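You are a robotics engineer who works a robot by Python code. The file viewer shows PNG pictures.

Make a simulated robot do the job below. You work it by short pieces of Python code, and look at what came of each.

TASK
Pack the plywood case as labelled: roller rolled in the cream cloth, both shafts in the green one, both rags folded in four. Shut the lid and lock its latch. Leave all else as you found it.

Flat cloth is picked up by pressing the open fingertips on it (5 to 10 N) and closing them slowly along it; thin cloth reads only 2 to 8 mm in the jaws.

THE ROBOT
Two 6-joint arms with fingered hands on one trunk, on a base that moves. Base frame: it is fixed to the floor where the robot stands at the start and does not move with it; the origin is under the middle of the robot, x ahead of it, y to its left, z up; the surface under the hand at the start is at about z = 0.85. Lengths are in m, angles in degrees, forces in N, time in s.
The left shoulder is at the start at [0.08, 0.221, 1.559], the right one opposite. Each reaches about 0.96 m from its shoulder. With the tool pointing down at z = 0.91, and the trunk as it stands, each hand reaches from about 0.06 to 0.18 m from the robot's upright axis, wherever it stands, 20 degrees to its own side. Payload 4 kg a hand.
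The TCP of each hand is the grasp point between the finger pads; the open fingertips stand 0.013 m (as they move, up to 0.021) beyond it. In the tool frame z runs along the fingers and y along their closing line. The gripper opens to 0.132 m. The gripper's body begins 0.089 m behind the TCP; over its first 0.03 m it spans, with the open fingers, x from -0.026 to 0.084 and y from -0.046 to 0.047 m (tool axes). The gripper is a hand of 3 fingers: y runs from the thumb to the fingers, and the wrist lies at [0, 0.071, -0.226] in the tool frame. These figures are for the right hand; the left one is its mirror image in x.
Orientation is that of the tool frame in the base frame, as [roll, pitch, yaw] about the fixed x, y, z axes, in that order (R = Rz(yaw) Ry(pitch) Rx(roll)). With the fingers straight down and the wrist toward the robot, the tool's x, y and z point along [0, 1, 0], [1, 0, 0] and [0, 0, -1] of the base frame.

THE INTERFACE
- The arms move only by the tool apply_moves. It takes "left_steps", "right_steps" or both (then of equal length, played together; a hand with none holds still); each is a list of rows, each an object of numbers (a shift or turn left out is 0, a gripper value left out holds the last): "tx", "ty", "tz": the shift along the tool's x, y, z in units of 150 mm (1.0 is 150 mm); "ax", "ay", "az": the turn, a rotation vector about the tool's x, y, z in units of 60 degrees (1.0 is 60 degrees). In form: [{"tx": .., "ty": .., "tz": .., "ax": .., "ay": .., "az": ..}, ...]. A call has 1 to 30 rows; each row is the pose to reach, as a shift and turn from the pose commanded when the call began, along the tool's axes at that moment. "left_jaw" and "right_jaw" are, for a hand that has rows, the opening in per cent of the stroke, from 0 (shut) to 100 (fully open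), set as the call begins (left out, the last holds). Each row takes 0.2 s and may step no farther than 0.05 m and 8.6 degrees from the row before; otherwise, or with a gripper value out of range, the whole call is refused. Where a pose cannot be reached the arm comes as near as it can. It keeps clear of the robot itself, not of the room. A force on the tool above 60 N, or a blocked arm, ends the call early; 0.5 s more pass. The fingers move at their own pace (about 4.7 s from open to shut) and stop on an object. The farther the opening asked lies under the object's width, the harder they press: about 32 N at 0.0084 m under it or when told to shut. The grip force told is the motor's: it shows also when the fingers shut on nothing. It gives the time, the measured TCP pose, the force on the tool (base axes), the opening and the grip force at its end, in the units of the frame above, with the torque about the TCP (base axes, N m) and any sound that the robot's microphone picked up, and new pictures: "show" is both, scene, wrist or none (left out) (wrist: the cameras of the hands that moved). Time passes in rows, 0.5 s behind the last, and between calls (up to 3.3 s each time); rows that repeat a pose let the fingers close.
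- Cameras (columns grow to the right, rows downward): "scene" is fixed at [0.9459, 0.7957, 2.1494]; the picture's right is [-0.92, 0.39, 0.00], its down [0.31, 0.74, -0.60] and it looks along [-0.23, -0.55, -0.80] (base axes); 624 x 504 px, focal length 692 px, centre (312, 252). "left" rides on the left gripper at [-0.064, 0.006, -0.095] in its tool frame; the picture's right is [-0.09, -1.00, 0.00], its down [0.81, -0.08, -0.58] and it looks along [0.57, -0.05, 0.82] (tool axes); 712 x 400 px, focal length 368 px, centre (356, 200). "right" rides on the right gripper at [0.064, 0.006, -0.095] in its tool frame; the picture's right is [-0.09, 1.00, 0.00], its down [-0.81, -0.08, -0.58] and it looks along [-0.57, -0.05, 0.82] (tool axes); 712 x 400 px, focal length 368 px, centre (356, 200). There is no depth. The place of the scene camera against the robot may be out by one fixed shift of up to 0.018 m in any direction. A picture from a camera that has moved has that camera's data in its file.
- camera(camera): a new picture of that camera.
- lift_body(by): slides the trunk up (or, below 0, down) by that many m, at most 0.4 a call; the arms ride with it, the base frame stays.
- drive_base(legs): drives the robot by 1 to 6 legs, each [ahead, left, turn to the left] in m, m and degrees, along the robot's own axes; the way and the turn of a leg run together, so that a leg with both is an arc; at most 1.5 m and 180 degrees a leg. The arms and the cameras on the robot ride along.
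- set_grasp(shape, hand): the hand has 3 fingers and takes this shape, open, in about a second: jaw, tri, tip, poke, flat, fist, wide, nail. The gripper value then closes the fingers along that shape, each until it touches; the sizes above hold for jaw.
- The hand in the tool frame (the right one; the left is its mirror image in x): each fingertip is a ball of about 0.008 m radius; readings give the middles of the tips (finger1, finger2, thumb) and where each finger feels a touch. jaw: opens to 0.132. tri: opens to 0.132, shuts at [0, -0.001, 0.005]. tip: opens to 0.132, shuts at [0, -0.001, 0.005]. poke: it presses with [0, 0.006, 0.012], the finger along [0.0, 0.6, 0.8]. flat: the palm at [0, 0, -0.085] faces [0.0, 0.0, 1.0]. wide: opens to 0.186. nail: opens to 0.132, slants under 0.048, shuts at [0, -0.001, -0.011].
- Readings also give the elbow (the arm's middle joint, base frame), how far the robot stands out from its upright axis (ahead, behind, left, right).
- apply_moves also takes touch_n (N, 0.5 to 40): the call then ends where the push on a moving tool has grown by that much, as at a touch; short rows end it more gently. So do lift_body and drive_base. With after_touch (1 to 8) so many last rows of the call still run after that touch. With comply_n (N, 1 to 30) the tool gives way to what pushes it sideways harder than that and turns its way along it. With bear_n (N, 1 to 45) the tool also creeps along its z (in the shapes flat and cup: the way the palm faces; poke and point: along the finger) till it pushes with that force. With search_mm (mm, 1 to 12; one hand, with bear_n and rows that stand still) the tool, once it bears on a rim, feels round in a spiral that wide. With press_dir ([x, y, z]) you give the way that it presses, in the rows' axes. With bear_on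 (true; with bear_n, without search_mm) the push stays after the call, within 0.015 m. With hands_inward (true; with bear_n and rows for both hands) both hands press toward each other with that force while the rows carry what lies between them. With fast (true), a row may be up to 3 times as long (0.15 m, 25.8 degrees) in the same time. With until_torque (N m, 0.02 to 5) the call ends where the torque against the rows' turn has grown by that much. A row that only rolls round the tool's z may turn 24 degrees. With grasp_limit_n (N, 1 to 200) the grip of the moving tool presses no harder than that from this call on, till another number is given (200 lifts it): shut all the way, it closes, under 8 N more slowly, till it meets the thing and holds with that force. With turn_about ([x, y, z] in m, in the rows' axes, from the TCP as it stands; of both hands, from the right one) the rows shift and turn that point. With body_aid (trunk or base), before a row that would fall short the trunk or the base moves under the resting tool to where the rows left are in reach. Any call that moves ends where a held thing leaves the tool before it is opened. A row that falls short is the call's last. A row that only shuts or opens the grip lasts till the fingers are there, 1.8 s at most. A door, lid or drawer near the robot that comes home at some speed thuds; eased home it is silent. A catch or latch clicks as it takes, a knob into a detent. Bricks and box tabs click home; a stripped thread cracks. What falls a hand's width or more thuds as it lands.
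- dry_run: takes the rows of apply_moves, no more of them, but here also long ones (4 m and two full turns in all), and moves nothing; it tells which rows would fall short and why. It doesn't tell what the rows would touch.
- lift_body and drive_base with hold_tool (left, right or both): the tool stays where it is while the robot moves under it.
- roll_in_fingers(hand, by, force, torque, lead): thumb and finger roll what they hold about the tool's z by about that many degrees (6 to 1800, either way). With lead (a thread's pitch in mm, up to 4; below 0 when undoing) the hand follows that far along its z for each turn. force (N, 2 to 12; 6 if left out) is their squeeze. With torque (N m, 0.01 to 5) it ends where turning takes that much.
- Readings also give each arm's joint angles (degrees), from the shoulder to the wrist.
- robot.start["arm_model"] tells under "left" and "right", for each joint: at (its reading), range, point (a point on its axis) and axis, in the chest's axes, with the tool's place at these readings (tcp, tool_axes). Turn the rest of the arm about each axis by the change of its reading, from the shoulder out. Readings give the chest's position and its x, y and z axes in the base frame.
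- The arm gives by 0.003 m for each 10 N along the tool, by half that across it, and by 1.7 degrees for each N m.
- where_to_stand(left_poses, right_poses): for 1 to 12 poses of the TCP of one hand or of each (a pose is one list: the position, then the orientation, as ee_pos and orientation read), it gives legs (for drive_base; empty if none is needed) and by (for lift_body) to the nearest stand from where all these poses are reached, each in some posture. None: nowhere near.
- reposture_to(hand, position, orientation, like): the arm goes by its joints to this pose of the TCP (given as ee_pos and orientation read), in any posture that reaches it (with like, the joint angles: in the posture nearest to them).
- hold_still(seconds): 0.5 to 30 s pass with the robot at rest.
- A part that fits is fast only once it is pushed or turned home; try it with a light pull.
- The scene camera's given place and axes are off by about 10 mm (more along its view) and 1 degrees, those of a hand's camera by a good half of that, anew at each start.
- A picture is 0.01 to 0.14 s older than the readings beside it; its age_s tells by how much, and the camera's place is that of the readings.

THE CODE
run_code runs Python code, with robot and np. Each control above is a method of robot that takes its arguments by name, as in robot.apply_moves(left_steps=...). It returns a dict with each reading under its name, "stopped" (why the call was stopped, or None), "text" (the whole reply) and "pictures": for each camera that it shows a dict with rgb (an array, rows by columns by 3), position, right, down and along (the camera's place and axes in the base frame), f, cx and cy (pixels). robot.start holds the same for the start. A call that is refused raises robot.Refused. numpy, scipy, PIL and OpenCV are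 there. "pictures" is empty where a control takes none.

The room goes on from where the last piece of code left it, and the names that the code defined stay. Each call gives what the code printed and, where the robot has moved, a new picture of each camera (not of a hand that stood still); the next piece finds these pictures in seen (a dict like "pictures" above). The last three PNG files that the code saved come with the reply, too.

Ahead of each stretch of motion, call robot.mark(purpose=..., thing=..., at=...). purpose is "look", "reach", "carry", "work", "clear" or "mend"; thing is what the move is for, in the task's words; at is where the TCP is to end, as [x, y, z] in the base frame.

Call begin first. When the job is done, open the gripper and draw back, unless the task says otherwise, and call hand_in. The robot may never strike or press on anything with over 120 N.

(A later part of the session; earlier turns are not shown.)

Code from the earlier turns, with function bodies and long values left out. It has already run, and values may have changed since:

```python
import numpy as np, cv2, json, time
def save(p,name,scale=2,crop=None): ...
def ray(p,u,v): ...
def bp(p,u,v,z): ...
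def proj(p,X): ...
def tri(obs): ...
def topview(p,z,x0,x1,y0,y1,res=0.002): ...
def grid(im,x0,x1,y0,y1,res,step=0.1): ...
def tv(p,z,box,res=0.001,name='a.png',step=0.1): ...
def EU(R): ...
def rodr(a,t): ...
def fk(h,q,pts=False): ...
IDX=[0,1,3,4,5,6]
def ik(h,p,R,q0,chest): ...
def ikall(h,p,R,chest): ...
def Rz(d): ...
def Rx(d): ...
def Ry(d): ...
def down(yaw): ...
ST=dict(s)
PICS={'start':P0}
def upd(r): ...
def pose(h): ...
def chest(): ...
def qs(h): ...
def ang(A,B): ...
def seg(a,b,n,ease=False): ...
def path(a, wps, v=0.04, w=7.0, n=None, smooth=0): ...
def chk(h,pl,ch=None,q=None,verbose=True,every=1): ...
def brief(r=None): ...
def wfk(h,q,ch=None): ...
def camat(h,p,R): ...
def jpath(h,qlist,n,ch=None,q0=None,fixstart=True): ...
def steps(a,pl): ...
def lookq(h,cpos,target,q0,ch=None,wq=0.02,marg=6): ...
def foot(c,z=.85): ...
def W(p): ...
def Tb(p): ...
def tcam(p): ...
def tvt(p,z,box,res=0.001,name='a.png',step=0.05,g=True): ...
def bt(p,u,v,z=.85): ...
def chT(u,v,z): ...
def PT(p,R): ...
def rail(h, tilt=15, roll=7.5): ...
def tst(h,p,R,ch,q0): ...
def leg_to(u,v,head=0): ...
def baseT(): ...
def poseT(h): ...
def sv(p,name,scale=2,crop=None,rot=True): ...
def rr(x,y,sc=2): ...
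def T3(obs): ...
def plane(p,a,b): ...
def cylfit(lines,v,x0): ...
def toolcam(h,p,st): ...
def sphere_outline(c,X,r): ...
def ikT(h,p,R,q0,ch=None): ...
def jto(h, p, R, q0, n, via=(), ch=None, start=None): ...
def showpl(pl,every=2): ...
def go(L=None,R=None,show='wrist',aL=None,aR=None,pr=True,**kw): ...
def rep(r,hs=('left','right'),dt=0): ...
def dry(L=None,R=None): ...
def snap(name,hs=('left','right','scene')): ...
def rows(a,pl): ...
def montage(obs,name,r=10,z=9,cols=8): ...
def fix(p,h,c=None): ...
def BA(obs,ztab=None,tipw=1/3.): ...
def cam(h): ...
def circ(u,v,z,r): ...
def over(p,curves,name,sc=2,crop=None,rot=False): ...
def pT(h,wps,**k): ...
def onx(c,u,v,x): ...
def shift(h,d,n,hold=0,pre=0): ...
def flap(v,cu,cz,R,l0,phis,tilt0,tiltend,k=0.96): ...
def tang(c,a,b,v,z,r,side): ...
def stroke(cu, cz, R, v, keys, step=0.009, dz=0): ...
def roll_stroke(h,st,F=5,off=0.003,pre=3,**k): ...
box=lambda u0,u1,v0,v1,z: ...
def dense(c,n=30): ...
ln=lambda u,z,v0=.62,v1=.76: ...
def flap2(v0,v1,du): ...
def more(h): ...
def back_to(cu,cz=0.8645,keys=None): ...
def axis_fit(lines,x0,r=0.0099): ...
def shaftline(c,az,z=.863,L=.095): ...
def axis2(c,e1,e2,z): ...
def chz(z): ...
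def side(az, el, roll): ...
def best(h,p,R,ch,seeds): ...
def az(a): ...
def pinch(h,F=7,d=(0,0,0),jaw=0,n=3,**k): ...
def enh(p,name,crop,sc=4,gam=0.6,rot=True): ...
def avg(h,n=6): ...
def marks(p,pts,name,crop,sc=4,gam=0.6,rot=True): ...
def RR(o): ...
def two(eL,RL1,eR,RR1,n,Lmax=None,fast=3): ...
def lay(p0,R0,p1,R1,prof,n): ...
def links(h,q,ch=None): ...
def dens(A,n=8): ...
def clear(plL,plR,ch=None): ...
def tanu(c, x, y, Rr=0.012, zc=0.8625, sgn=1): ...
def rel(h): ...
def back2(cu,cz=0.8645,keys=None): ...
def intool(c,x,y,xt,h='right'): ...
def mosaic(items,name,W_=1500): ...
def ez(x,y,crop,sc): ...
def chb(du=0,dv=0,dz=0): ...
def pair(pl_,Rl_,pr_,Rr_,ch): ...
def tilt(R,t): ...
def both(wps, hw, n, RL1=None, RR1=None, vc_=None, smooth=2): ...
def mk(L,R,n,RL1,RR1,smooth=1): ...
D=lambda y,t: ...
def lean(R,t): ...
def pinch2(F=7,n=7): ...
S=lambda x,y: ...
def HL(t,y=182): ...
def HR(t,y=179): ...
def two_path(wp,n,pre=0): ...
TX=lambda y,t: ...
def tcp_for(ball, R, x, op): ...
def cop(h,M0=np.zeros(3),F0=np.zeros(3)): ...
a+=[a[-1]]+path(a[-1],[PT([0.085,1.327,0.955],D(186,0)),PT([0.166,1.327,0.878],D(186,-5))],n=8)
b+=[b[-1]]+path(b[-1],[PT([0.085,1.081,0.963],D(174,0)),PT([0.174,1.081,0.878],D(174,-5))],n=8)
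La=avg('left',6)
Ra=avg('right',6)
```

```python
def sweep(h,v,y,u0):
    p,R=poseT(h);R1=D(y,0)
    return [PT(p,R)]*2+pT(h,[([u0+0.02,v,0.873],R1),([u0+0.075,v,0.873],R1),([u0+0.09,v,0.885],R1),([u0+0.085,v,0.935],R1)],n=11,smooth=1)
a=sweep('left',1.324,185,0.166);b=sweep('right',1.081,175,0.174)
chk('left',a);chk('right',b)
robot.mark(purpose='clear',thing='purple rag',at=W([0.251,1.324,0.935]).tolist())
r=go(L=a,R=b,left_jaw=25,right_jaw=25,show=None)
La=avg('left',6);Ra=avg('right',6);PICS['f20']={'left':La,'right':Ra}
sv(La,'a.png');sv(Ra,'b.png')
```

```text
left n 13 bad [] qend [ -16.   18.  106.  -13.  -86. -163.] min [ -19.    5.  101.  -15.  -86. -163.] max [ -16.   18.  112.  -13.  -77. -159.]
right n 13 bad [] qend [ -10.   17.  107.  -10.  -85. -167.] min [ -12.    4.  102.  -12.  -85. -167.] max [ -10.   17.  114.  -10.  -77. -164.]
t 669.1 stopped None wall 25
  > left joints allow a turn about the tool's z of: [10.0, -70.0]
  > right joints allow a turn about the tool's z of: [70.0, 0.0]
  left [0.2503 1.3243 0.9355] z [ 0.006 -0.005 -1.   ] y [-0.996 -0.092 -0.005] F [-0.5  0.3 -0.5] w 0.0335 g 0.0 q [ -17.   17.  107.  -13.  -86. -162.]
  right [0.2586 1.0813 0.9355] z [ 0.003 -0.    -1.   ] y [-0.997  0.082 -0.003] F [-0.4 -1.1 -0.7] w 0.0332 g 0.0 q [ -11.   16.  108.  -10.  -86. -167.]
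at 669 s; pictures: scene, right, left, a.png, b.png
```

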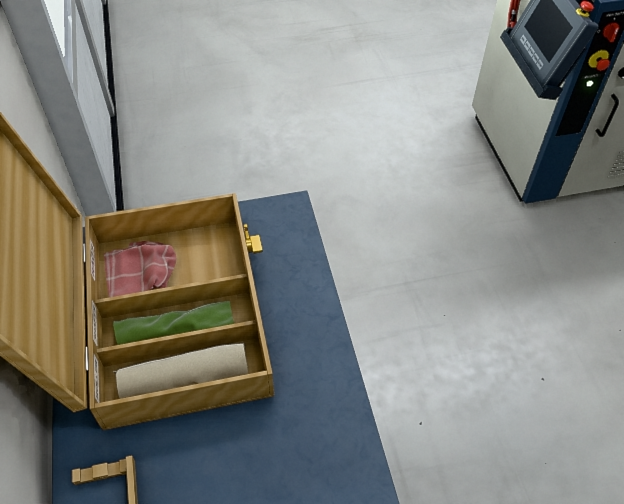

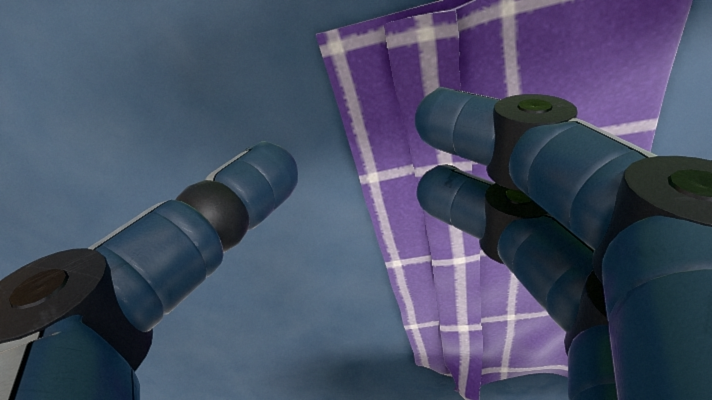

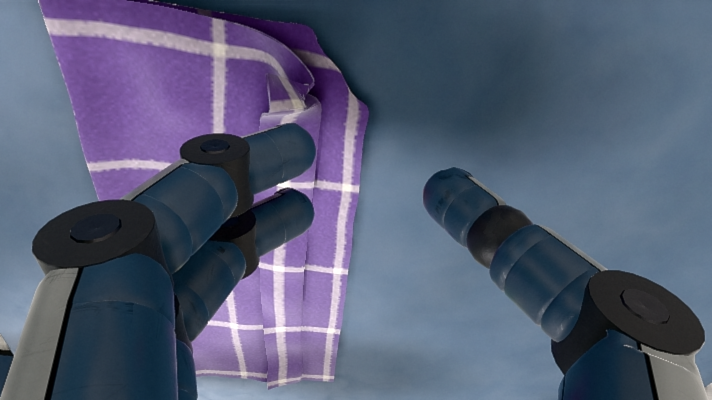

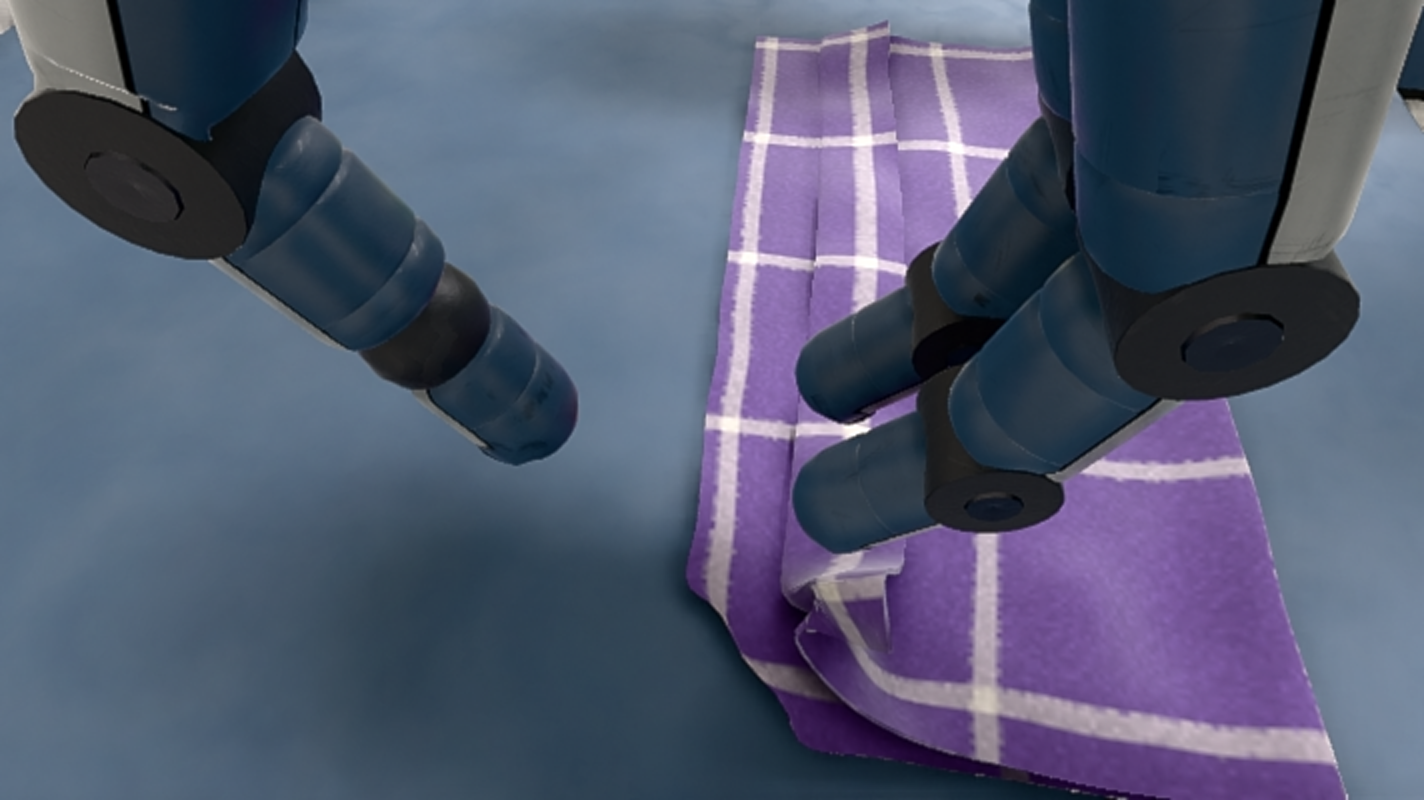

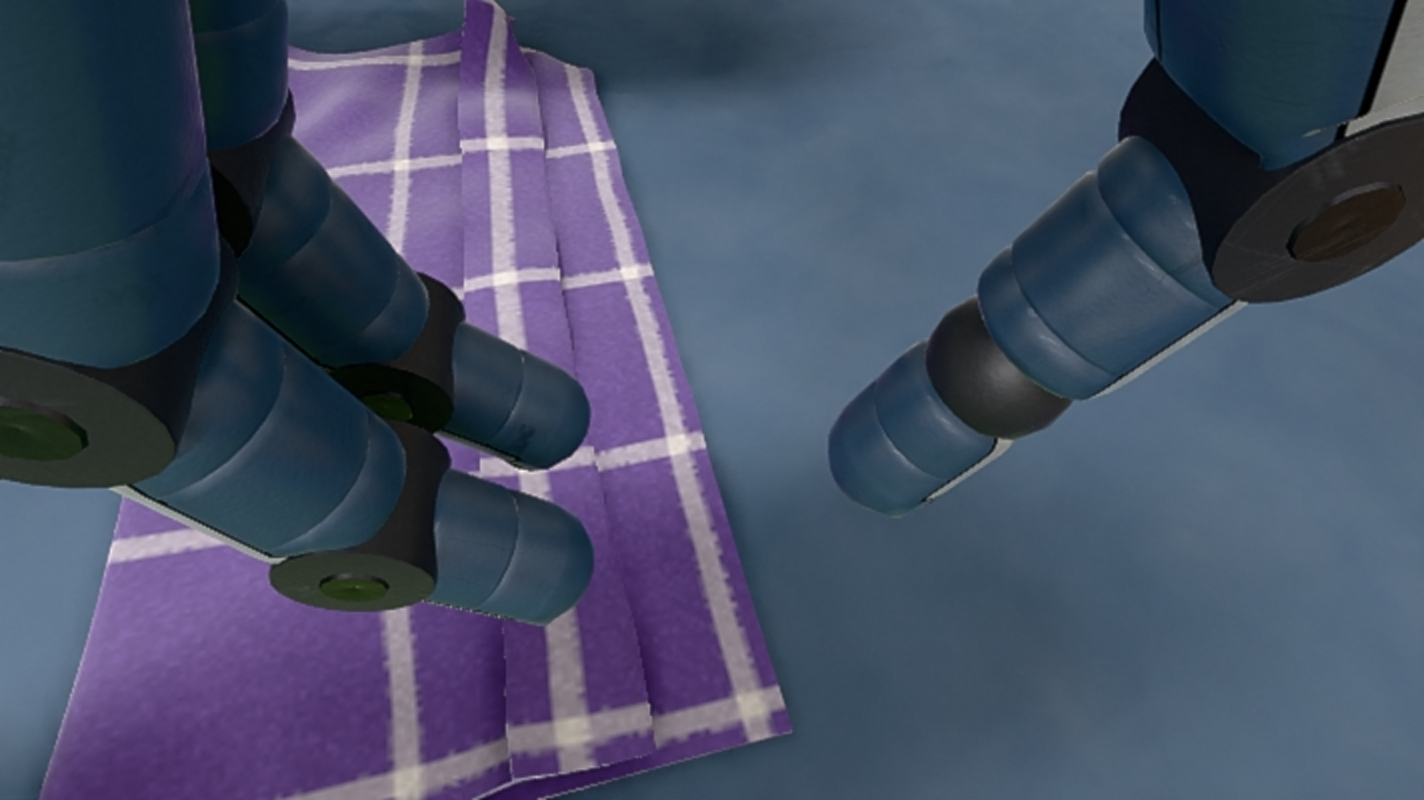

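```python
for n,a_,b_ in [('edge mid',(905,268),(463,286)),('fold mid',(815,260),(558,271)),('edge r',(897,137),(480,467)),('fold r',(822,141),(594,455)),('corner r',(888,22),(512,781)),('top s2 r',(957,148),None),('bot mid',(728,256),(652,269)),('edge l',None,(460,147)),('X l',(850,432),(498,145)),('topl',(985,700),(412,60))]:
    if a_ and b_: print(n,T3([(La,*rr(*a_)),(Ra,*rr(*b_))]))
mosaic([(La,(330,250,490,400),5),(Ra,(190,0,330,100),5)],'a.png')
```

```text
edge mid (array([0.2037, 1.2023, 0.8546]), [array([-1.4,  0.1]), array([-1.5,  0. ])])
fold mid (array([0.2333, 1.2039, 0.8547]), [array([-1.5, -0.1]), array([-1.6,  0.2])])
edge r (array([0.2093, 1.1339, 0.857 ]), [array([-1.2,  0.1]), array([-1.8,  0.2])])
fold r (array([0.2378, 1.1351, 0.8526]), [array([-0.7, -0. ]), array([-1. ,  0.2])])
corner r (array([0.2167, 1.0583, 0.8621]), [array([-1.3,  0.2]), array([-3. ,  0.7])])
bot mid (array([0.263 , 1.2034, 0.8512]), [array([-1.3, -0.2]), array([-1.3,  0.3])])
X l (array([0.2164, 1.2713, 0.8558]), [array([-2.7, -0.1]), array([-2.1,  0.1])])
topl (array([0.1818, 1.3369, 0.8545]), [array([-2.4, -0.1]), array([-1.3, -0.2])])
at 669 s; pictures: a.png
```

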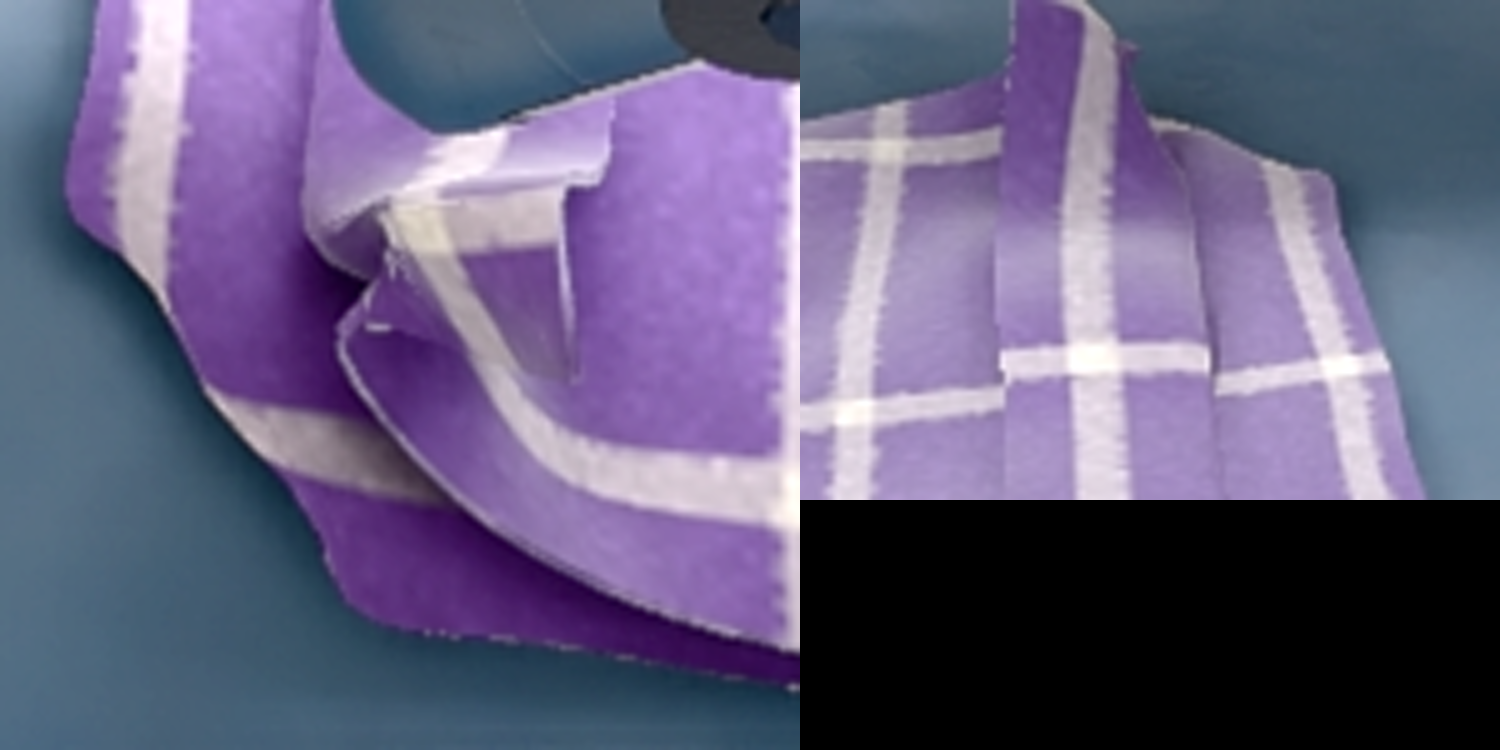

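```python
print([np.round(bt(La,*rr(*q),0.853),3) for q in [(1345,798),(1250,465),(755,40),(690,580)]],[np.round(bt(Ra,*rr(*q),0.853),3) for q in [(42,798),(110,555),(792,732),(595,70)]])
c0=np.array([0.182,1.203,0.868])
b=pT('right',[([0.21,1.16,0.935],down(125)),(c0+[0,0,0.035],down(93)),(c0,down(93))],n=16,smooth=1)
a=pT('left',[([0.26,1.43,0.98],D(195,0))],n=8);a+=[a[-1]]*8
chk('left',a);chk('right',b);print(clear(a,b));print(dry(a,b))
```

```text
[array([0.109, 1.343, 0.853]), array([0.11 , 1.261, 0.853]), array([0.275, 1.066, 0.853]), array([0.254, 1.321, 0.853])] [array([0.121, 1.074, 0.853]), array([0.119, 1.127, 0.853]), array([0.272, 1.059, 0.853]), array([0.254, 1.32 , 0.853])]
left n 16 bad [] qend [  -5.   21.  110.  -12.  -92. -166.] min [ -15.   18.  107.  -13.  -92. -166.] max [  -5.   21.  110.  -12.  -86. -163.]
right n 16 bad [(11, np.float64(6.8)), (12, np.float64(17.8)), (13, np.float64(28.4)), (14, np.float64(34.4)), (15, np.float64(25.0))] qend [ -31.   18.   91.  -41. -116.  -81.] min [ -31.   17.   91.  -46. -116. -161.] max [-13.  21. 108. -15. -87. -81.]
[0.23 0.22 0.22 0.22 0.22 0.22 0.21 0.21 0.2  0.19 0.18 0.17 0.17 0.17 0.17 0.18]
right hand would fall short: row 12, 13, 14, 15, 16 (row 12: joint 5 at its end (1 is at the shoulder); short by 0.011 m and 6.0 degrees; the last pose is in reach with the trunk moved by 0.2 m; with body_aid the robot looks for a place from which the rows are in reach)
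left fingertips at the last pose, as now bent (base frame): [[0.972, 1.105, 0.975], [0.974, 1.081, 0.975], [1.024, 1.097, 0.976]]
right fingertips at the last pose, as now bent (base frame): [[0.873, 0.912, 0.863], [0.896, 0.909, 0.863], [0.878, 0.86, 0.864]]
False
at 669 s; pictures: scene
```

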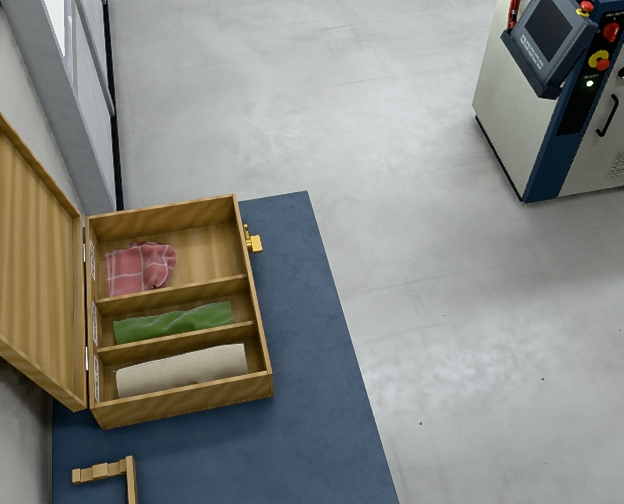

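```python
ch=chest()
for y in (100,105,110,115,120):
    q,e=ikT('right',[0.175,1.20,0.868],down(y),qs('right'),ch);q2,e2=ikT('right',[0.175,1.20,0.90],down(y),qs('right'),ch);q3,e3=ikT('right',[0.24,1.24,0.868],down(y+86.5),qs('right'),ch)
    print('R',y,np.round(q[IDX]),np.round(q2[IDX])[4],np.round(q3[IDX]))
for y in (265,260,255,250):
    q,e=ikT('left',[0.175,1.20,0.868],down(y),qs('left'),ch);q2,e2=ikT('left',[0.175,1.20,0.90],down(y),qs('left'),ch);q3,e3=ikT('left',[0.24,1.19,0.868],down(y-93.5),qs('left'),ch)
    print('L',y,np.round(q[IDX]),np.round(q2[IDX])[4],np.round(q3[IDX]))
```

```text
R 100 [ -32.   18.   93.  -43. -116.  -87.] -116.0 [ -28.   18.   94.  -15.  -74. -159.]
R 105 [ -32.   18.   93.  -43. -116.  -91.] -116.0 [ -27.   17.   94.  -11.  -73. -164.]
R 110 [ -33.   18.   94.  -44. -115.  -94.] -116.0 [ -27.   17.   95.   -7.  -72. -169.]
R 115 [ -33.   17.   95.  -43. -112.  -98.] -116.0 [ -26.   17.   95.   -5.  -72. -173.]
R 120 [ -33.   16.   96.  -43. -109. -102.] -113.0 [ -27.   17.   95.   -5.  -72. -173.]
L 265 [ -37.   21.   87.  -41. -116.  -79.] -116.0 [ -30.   19.   92.  -14.  -73. -160.]
L 260 [ -37.   22.   87.  -42. -116.  -83.] -116.0 [ -29.   19.   92.  -10.  -72. -165.]
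L 255 [ -37.   22.   87.  -42. -116.  -86.] -116.0 [ -29.   19.   92.   -6.  -72. -171.]
L 250 [ -38.   22.   87.  -43. -116.  -90.] -116.0 [ -29.   18.   93.   -5.  -71. -173.]
at 669 s; pictures: none, as the robot has not moved
```

```python
print(baseT())
for du in (0.06,0.09,0.12):
  for y in (94,100,105):
    q,e=ikT('right',[0.178+du,1.20,0.868],down(y),qs('right'),ch);q2,e2=ikT('right',[0.178+du,1.20,0.895],down(y),qs('right'),ch);q3,e3=ikT('right',[0.21+du,1.22,0.868],down(y+86.5),qs('right'),ch)
    print('R',du,y,np.round(q[IDX]),np.round(q2[IDX])[4],np.round(q3[IDX]))
print(pair([0.21+0.11,1.265,0.866],lean(down(177),-4),[0.21+0.11,1.175,0.866],lean(down(174),4),ch))
```

```text
[-0.3339  1.2195  0.9   ]
R 0.06 94 [ -28.   29.   77.  -41. -116.  -81.] -116.0 [ -25.   21.   89.  -17.  -74. -155.]
R 0.06 100 [ -29.   28.   78.  -42. -115.  -86.] -116.0 [ -24.   20.   90.  -12.  -72. -162.]
R 0.06 105 [ -29.   27.   79.  -42. -112.  -90.] -115.0 [ -24.   20.   90.   -9.  -71. -167.]
R 0.09 94 [ -27.   34.   68.  -40. -114.  -80.] -116.0 [ -24.   25.   83.  -16.  -71. -156.]
R 0.09 100 [ -27.   33.   70.  -41. -111.  -85.] -114.0 [ -23.   25.   84.  -12.  -70. -163.]
R 0.09 105 [ -27.   32.   72.  -41. -109.  -89.] -112.0 [ -22.   24.   84.   -8.  -69. -168.]
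R 0.12 94 [ -26.   39.   59.  -39. -111.  -78.] -114.0 [ -22.   29.   76.  -15.  -68. -156.]
R 0.12 100 [ -26.   38.   62.  -40. -108.  -83.] -111.0 [ -22.   29.   76.  -11.  -67. -163.]
R 0.12 105 [ -26.   36.   64.  -41. -105.  -88.] -109.0 [ -21.   29.   77.   -7.  -66. -169.]
([-18.0, 25.0, 82.0, -7.0, -67.0, -164.0], np.float64(0.0), [-18.0, 25.0, 83.0, -13.0, -70.0, -154.0], np.float64(0.0), np.float64(0.09))
at 669 s; pictures: none, as the robot has not moved
```

```python
c0=np.array([0.178,1.200,0.869])
robot.mark(purpose='reach',thing='purple rag',at=W(c0).tolist())
rep(upd(robot.drive_base(legs=[[-0.10,0,0]])));print(baseT())
b=pT('right',[([0.17,1.16,0.925],down(130)),(c0+[0,0,0.025],down(101)),(c0,down(101))],n=14,smooth=1)
a=pT('left',[([0.19,1.43,0.97],D(192,0))],n=7);a+=[a[-1]]*7
chk('left',a);chk('right',b);print(clear(a,b))
if dry(a,b):
    r=go(L=a,R=b,right_jaw=100,show=None);print(ST['right_fingertips'])
    La=avg('left',4);Ra=avg('right',4);PICS['f21']={'left':La,'right':Ra}
    sv(La,'a.png');sv(Ra,'b.png')
```

```text
t 671.1 stopped None wall 0
  left [0.1487 1.3247 0.935 ] z [ 0.004 -0.005 -1.   ] y [-0.996 -0.094 -0.003] F [-0.3  0.   0.5] w 0.0335 g 0.0 q [ -16.   17.  107.  -13.  -86. -162.]
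  right [0.1577 1.0814 0.9351] z [ 0.002 -0.    -1.   ] y [-0.997  0.08  -0.002] F [ 0.3 -1.  -0.4] w 0.0332 g 0.0 q [ -11.   16.  108.  -10.  -86. -167.]
[-0.4369  1.2199  0.5   ]
left n 14 bad [] qend [  -4.   24.  103.  -10.  -88. -168.] min [ -14.   18.  103.  -13.  -88. -168.] max [  -4.   24.  106.  -10.  -86. -163.]
right n 14 bad [] qend [ -27.   34.   68.  -41. -110.  -85.] min [ -27.   18.   68.  -42. -112. -161.] max [-12.  34. 106. -15. -86. -85.]
[0.23 0.23 0.22 0.22 0.22 0.22 0.22 0.21 0.2  0.18 0.17 0.17 0.16 0.16]
t 675.0 stopped None wall 7
  > left joints allow a turn about the tool's z of: [0.0, -70.0]
  > right joints allow a turn about the tool's z of: [10.0, -90.0]
  left [0.1891 1.4295 0.9702] z [ 0.001 -0.003 -1.   ] y [-0.979 -0.204 -0.   ] F [-0.6 -0.3 -0.3] w 0.0335 g 0.0 q [  -4.   23.  105.   -9.  -88. -168.]
  right [0.177  1.1996 0.8694] z [ 0. -0. -1.] y [-0.189  0.982 -0.   ] F [-0.1 -1.4  0.5] w 0.1314 g 0.0 q [ -27.   33.   70.  -41. -111.  -86.]
[[0.0117, 0.0739, 0.0051], [-0.0122, 0.0743, 0.0055], [0.0005, -0.0749, 0.0045]]
at 675 s; pictures: scene, right, left, a.png, b.png
```

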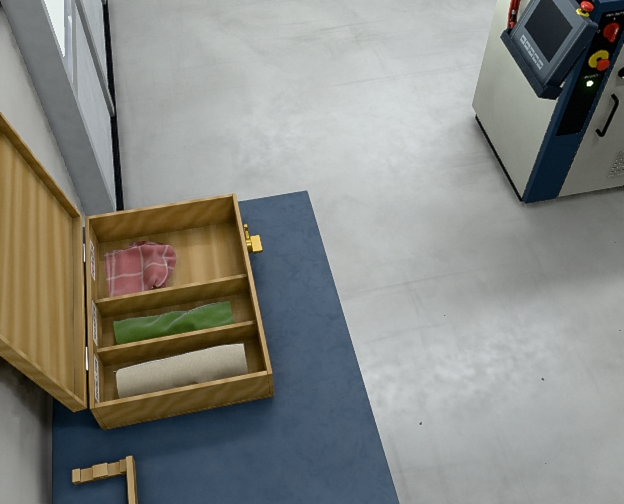

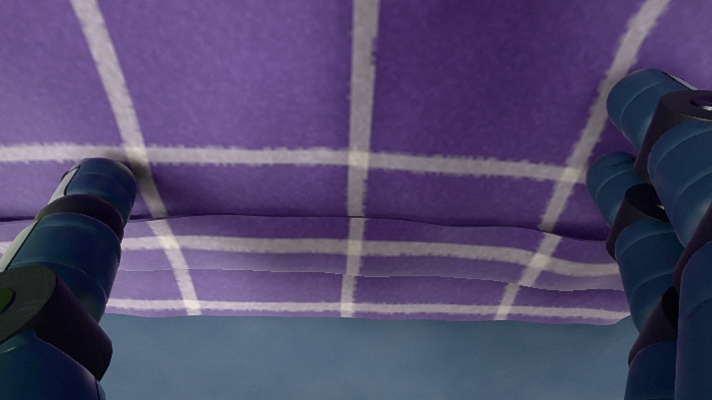

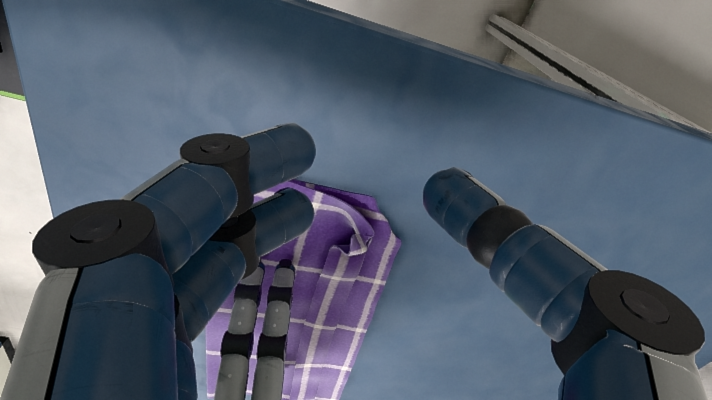

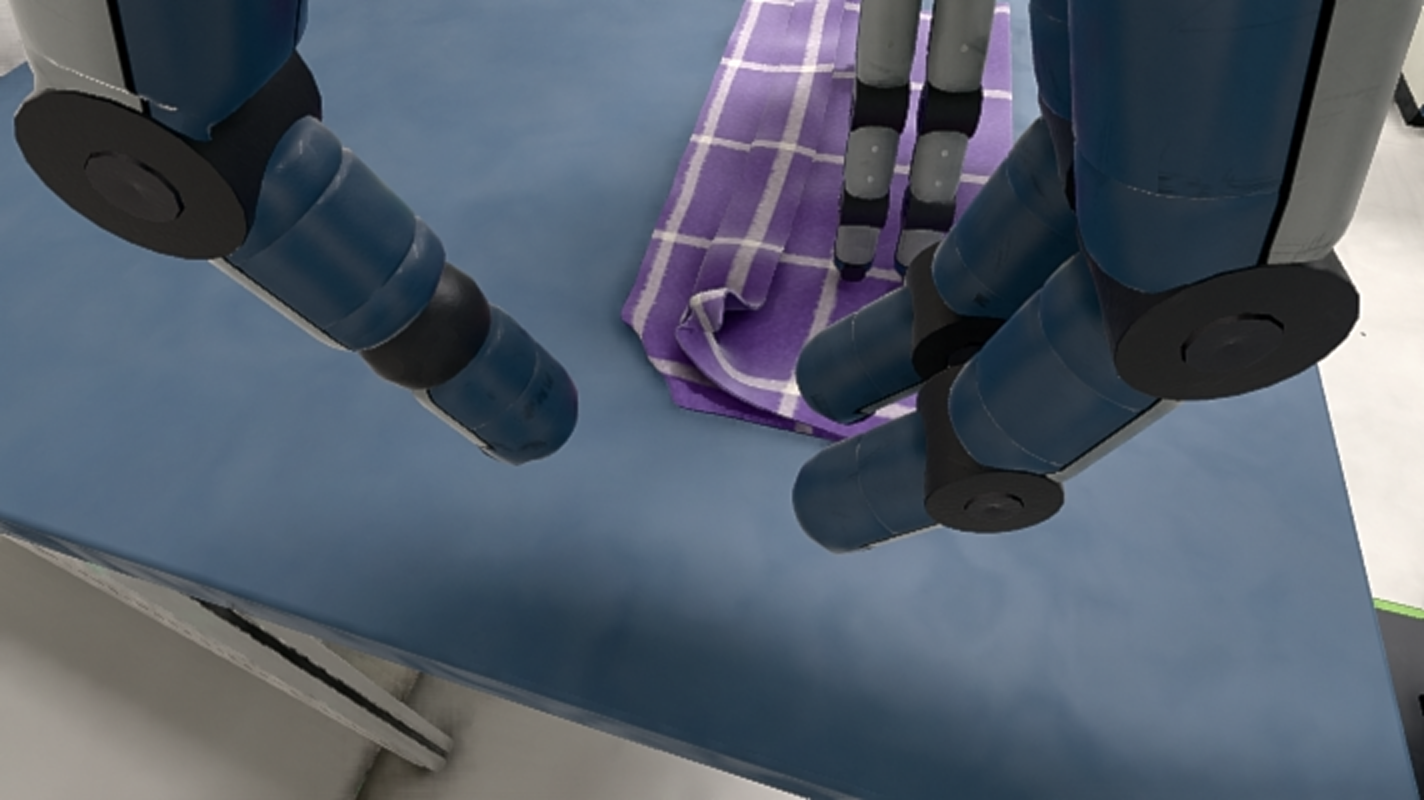

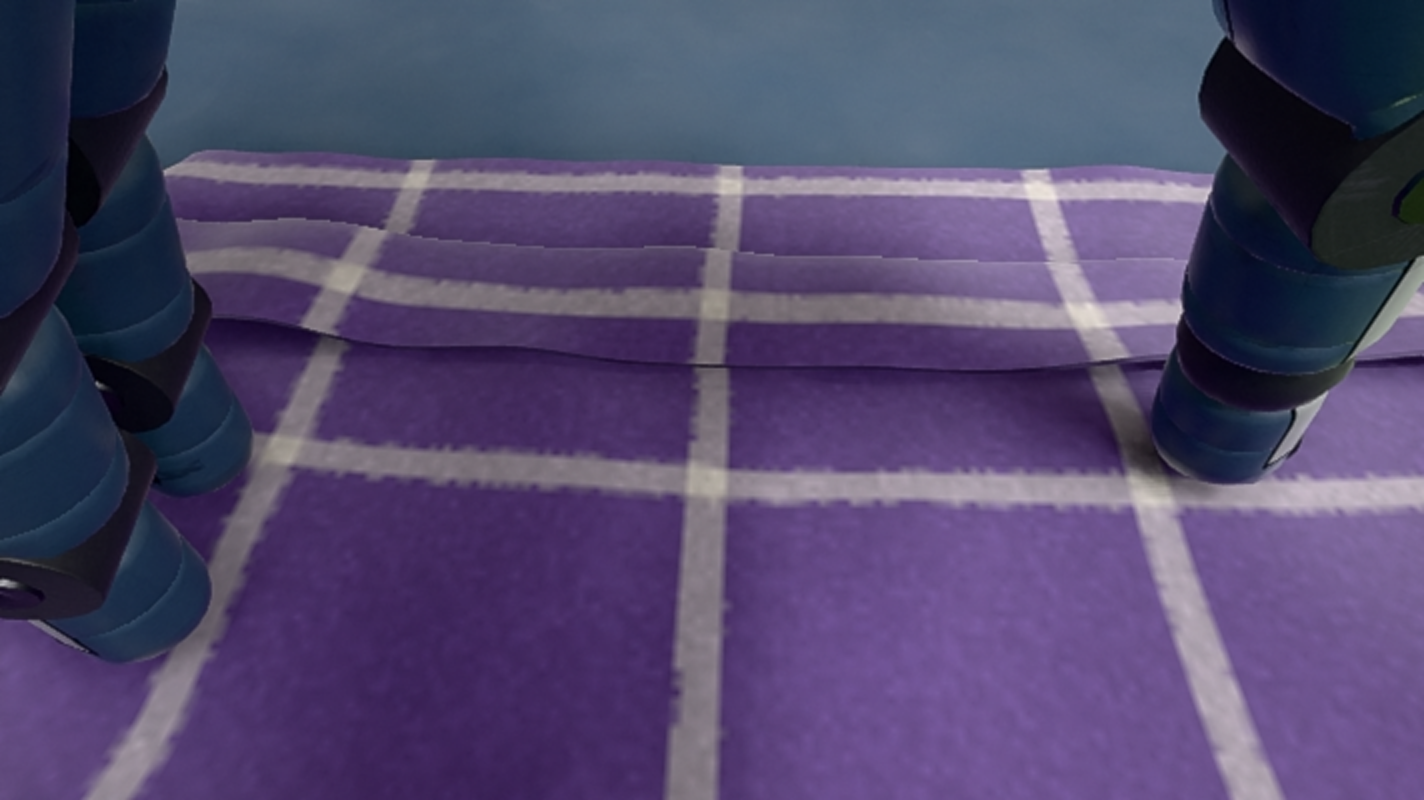

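```python
e1=bt(Ra,*rr(420,160),0.852);e2=bt(Ra,*rr(1036,170),0.852);azs=np.degrees(np.arctan2(*(e1-e2)[[1,0]]));print(e1,e2,azs)
y1=101+180-azs
robot.mark(purpose='work',thing='purple rag',at=W([0.215,1.21,0.867]).tolist())
go(R=[pose('right')]*3,bear_n=5,show=None)
p,R=poseT('right')
b=pT('right',[([0.215,1.21,p[2]],down(y1))],n=16);chk('right',b);print(clear(None,b))
r=go(R=b,bear_n=5,show=None)
La=avg('left',4);Ra=avg('right',4);PICS['f22']={'left':La,'right':Ra}
sv(La,'a.png');sv(Ra,'b.png')
```

```text
[0.2578 1.2718 0.852 ] [0.2678 1.1341 0.852 ] 94.14235436617474
t 676.0 stopped None wall 3
  > left_mean force: [-0.56, -0.42, -0.11]
  > right_mean force: [-0.23, -1.45, 0.86]
  > right joints allow a turn about the tool's z of: [10.0, -90.0]
  right [0.1772 1.199  0.8643] z [-0.002 -0.    -1.   ] y [-0.189  0.982 -0.   ] F [ 0.2 -1.3  3. ] w 0.1314 g 0.0 q [ -27.   33.   69.  -41. -110.  -85.]
right n 16 bad [] qend [ -21.   26.   80.  -10.  -68. -164.] min [ -27.   26.   69.  -41. -106. -164.] max [-21.  33.  80. -10. -68. -89.]
[0.16 0.16 0.17 0.17 0.17 0.18 0.18 0.18 0.19 0.19 0.2  0.21 0.21 0.22 0.22 0.22]
t 679.8 stopped None wall 17
  > right joints allow a turn about the tool's z of: [110.0, 0.0]
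  right [0.2154 1.2105 0.8642] z [ 0.    -0.002 -1.   ] y [-0.993 -0.118  0.   ] F [-0.4 -0.7  4.2] w 0.1314 g 0.0 q [ -21.   26.   81.  -11.  -68. -164.]
at 680 s; pictures: scene, right, a.png, b.png
```

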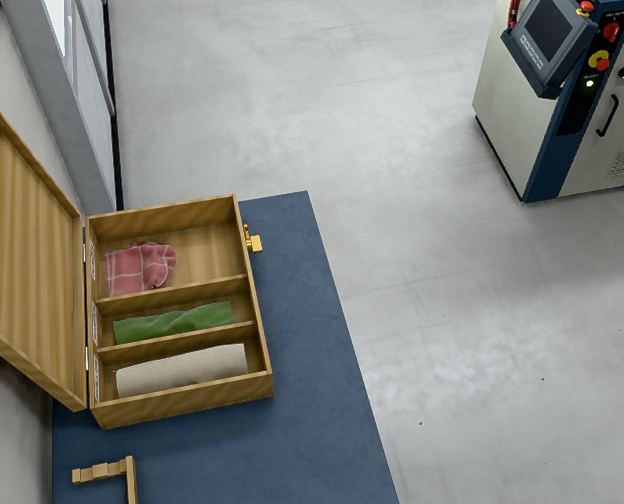

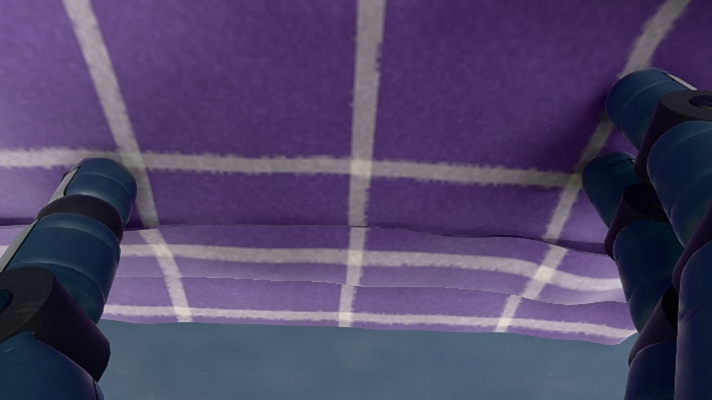

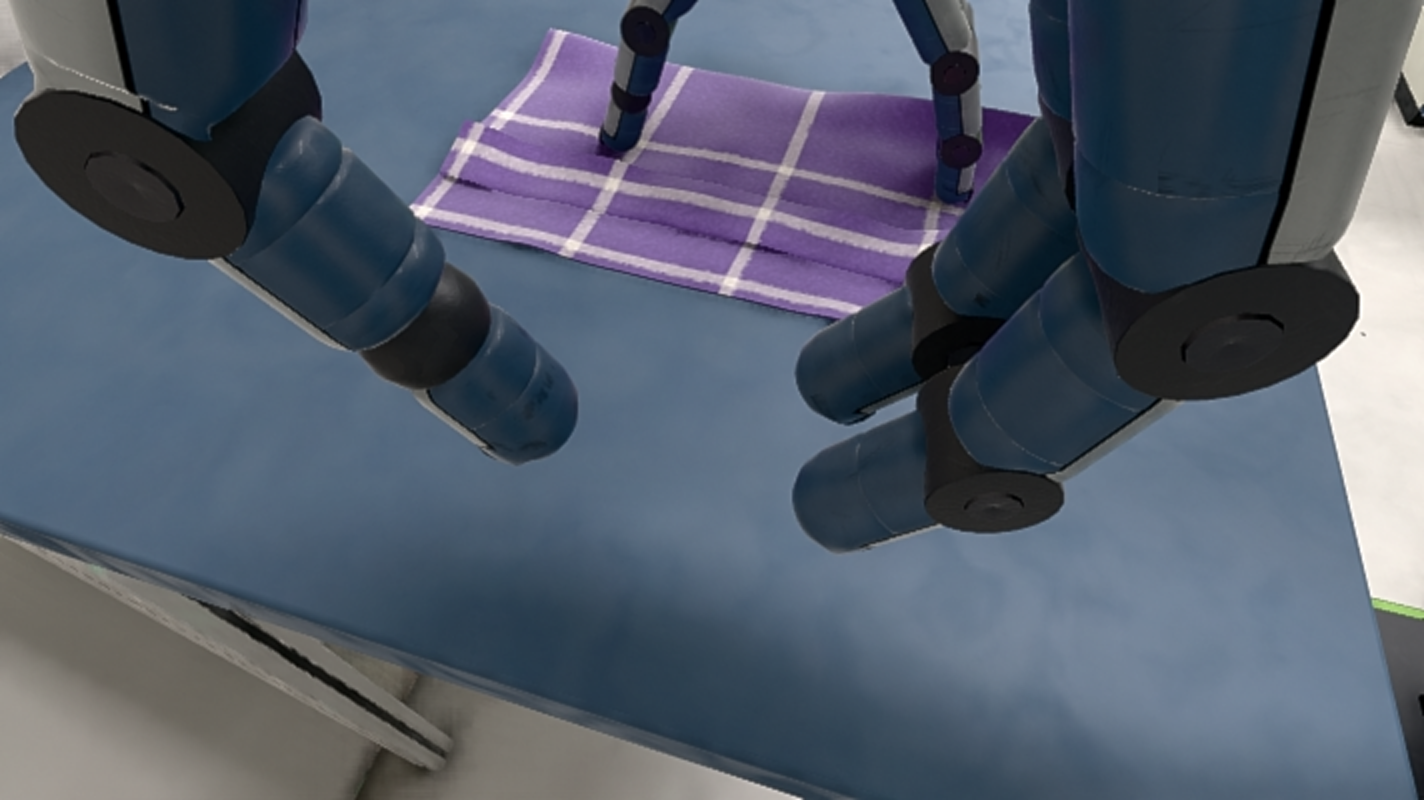

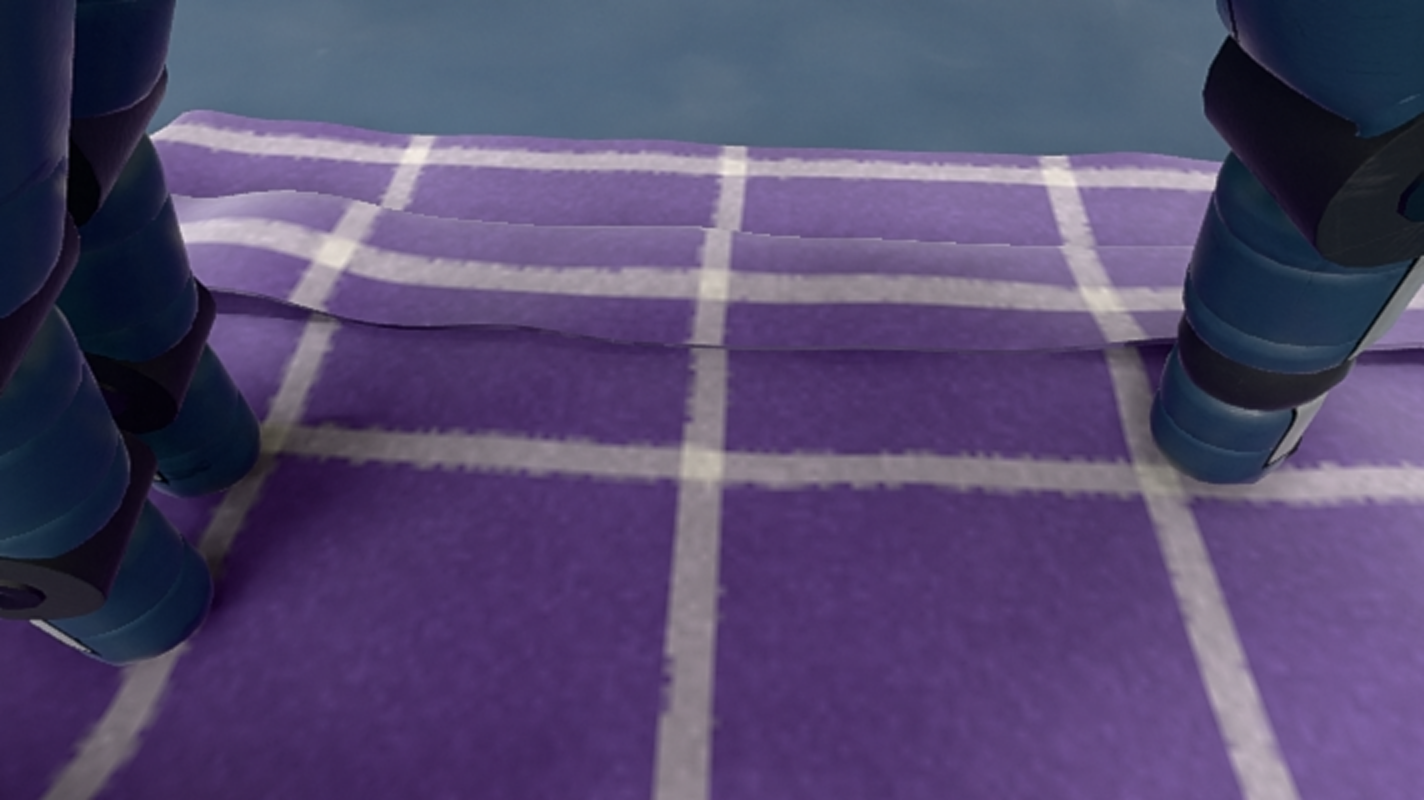

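```python
for n,(x,y),z in [('bot edge',(735,147),0.852),('hemfold',(718,230),0.855),('hemedge',(710,347),0.857),('s2',(702,465),0.854),('near fold',(682,798),0.857),('e1',(424,137),0.852),('e2',(1055,157),0.852)]: print('R',n,np.round(bt(Ra,*rr(x,y),z),4))
for n,(x,y),z in [('bot edge',(727,293),0.852),('fold',(818,92),0.857),('farfold',(551,29),0.857),('farcorner',(410,212),0.852)]: print('L',n,np.round(bt(La,*rr(x,y),z),4))
print(T3([(La,*rr(787,170)),(Ra,*rr(702,465))]),T3([(La,*rr(727,293)),(Ra,*rr(735,147))]))
tvt(La,0.854,(0.03,0.43,1.08,1.38),0.0004,'a.png',step=0.05)
```

```text
R bot edge [0.2187 1.2942 0.852 ]
R hemfold [0.2154 1.2644 0.855 ]
R hemedge [0.2145 1.234  0.857 ]
R s2 [0.2137 1.2135 0.854 ]
R near fold [0.2127 1.1686 0.857 ]
R e1 [0.1508 1.2958 0.852 ]
R e2 [0.2874 1.2927 0.852 ]
L bot edge [0.2198 1.296  0.852 ]
L fold [0.2135 1.158  0.857 ]
L farfold [0.3639 1.1404 0.857 ]
L farcorner [0.3644 1.2892 0.852 ]
(array([0.2144, 1.2147, 0.852 ]), [array([-0.7, -0.1]), array([-2.2,  0.3])]) (array([0.2193, 1.2954, 0.8513]), [array([-0.7, -0.2]), array([-1.3,  0.3])])
at 680 s; pictures: a.png
```

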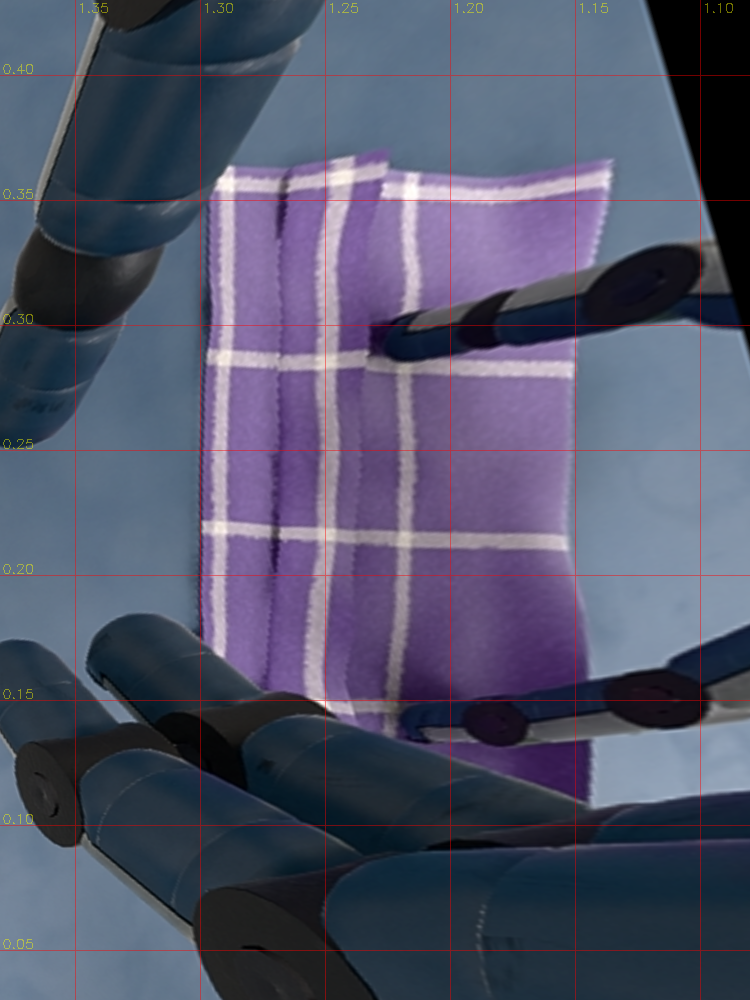

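```python
p,R=poseT('right')
tL=np.array([0.2170,1.2790,0.882]);tR=np.array([0.2120,1.1700,0.882])
RLp=lean(TX(177.3,-0.3),-1);RRp=lean(TX(177.3,-0.3),1)
b=[PT(p+[0,0,0.014],R)]+path(PT(p+[0,0,0.014],R),[PT([0.213,1.19,0.895],down(182)),PT(tR+[0,0,0.008],RRp),PT(tR,RRp)],n=13)
a=pT('left',[(tL+[0,0.02,0.04],RLp),(tL,RLp)],n=14,smooth=1)
chk('left',a);chk('right',b);print(clear(a,b))
if dry(a,b):
    robot.mark(purpose='reach',thing='purple rag',at=W(tL).tolist())
    r=go(L=a,R=b,right_jaw=25,show=None)
    La=avg('left',4);Ra=avg('right',4);PICS['f23']={'left':La,'right':Ra}
    for h,P,nm in (('left',La,'a.png'),('right',Ra,'b.png')):
        p,R=poseT(h);pts={str(i):(p+R@np.array(f))*[1,1,0]+[0,0,0.853] for i,f in enumerate(ST[h+'_fingertips'])}
        marks(P,pts,nm,(0,0,712,400),2)
```

```text
left n 14 bad [] qend [ -18.   26.   84.   -9.  -71. -165.] min [ -18.   24.   84.   -9.  -87. -168.] max [  -5.   26.  102.   -7.  -71. -165.]
right n 14 bad [] qend [ -18.   25.   86.  -13.  -73. -159.] min [ -21.   25.   82.  -13.  -74. -165.] max [ -18.   27.   86.  -10.  -70. -159.]
[0.21 0.2  0.19 0.18 0.17 0.16 0.16 0.15 0.14 0.13 0.12 0.12 0.12 0.11]
t 683.5 stopped None wall 11
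  > left joints allow a turn about the tool's z of: [0.0, -30.0]
  > right joints allow a turn about the tool's z of: [30.0, -10.0]
  left [0.2181 1.2786 0.8811] z [-0.002 -0.016 -1.   ] y [-0.999  0.04   0.002] F [-0.4 -0.4 -0.3] w 0.0335 g 0.1 q [ -18.   25.   85.   -9.  -71. -165.]
  right [0.212  1.1695 0.8795] z [-0.006  0.021 -1.   ] y [-0.999  0.045  0.007] F [-0.3 -0.7  0.1] w 0.0341 g 0.0 q [ -18.   24.   87.  -13.  -73. -159.]
at 684 s; pictures: scene, right, left, a.png, b.png
```

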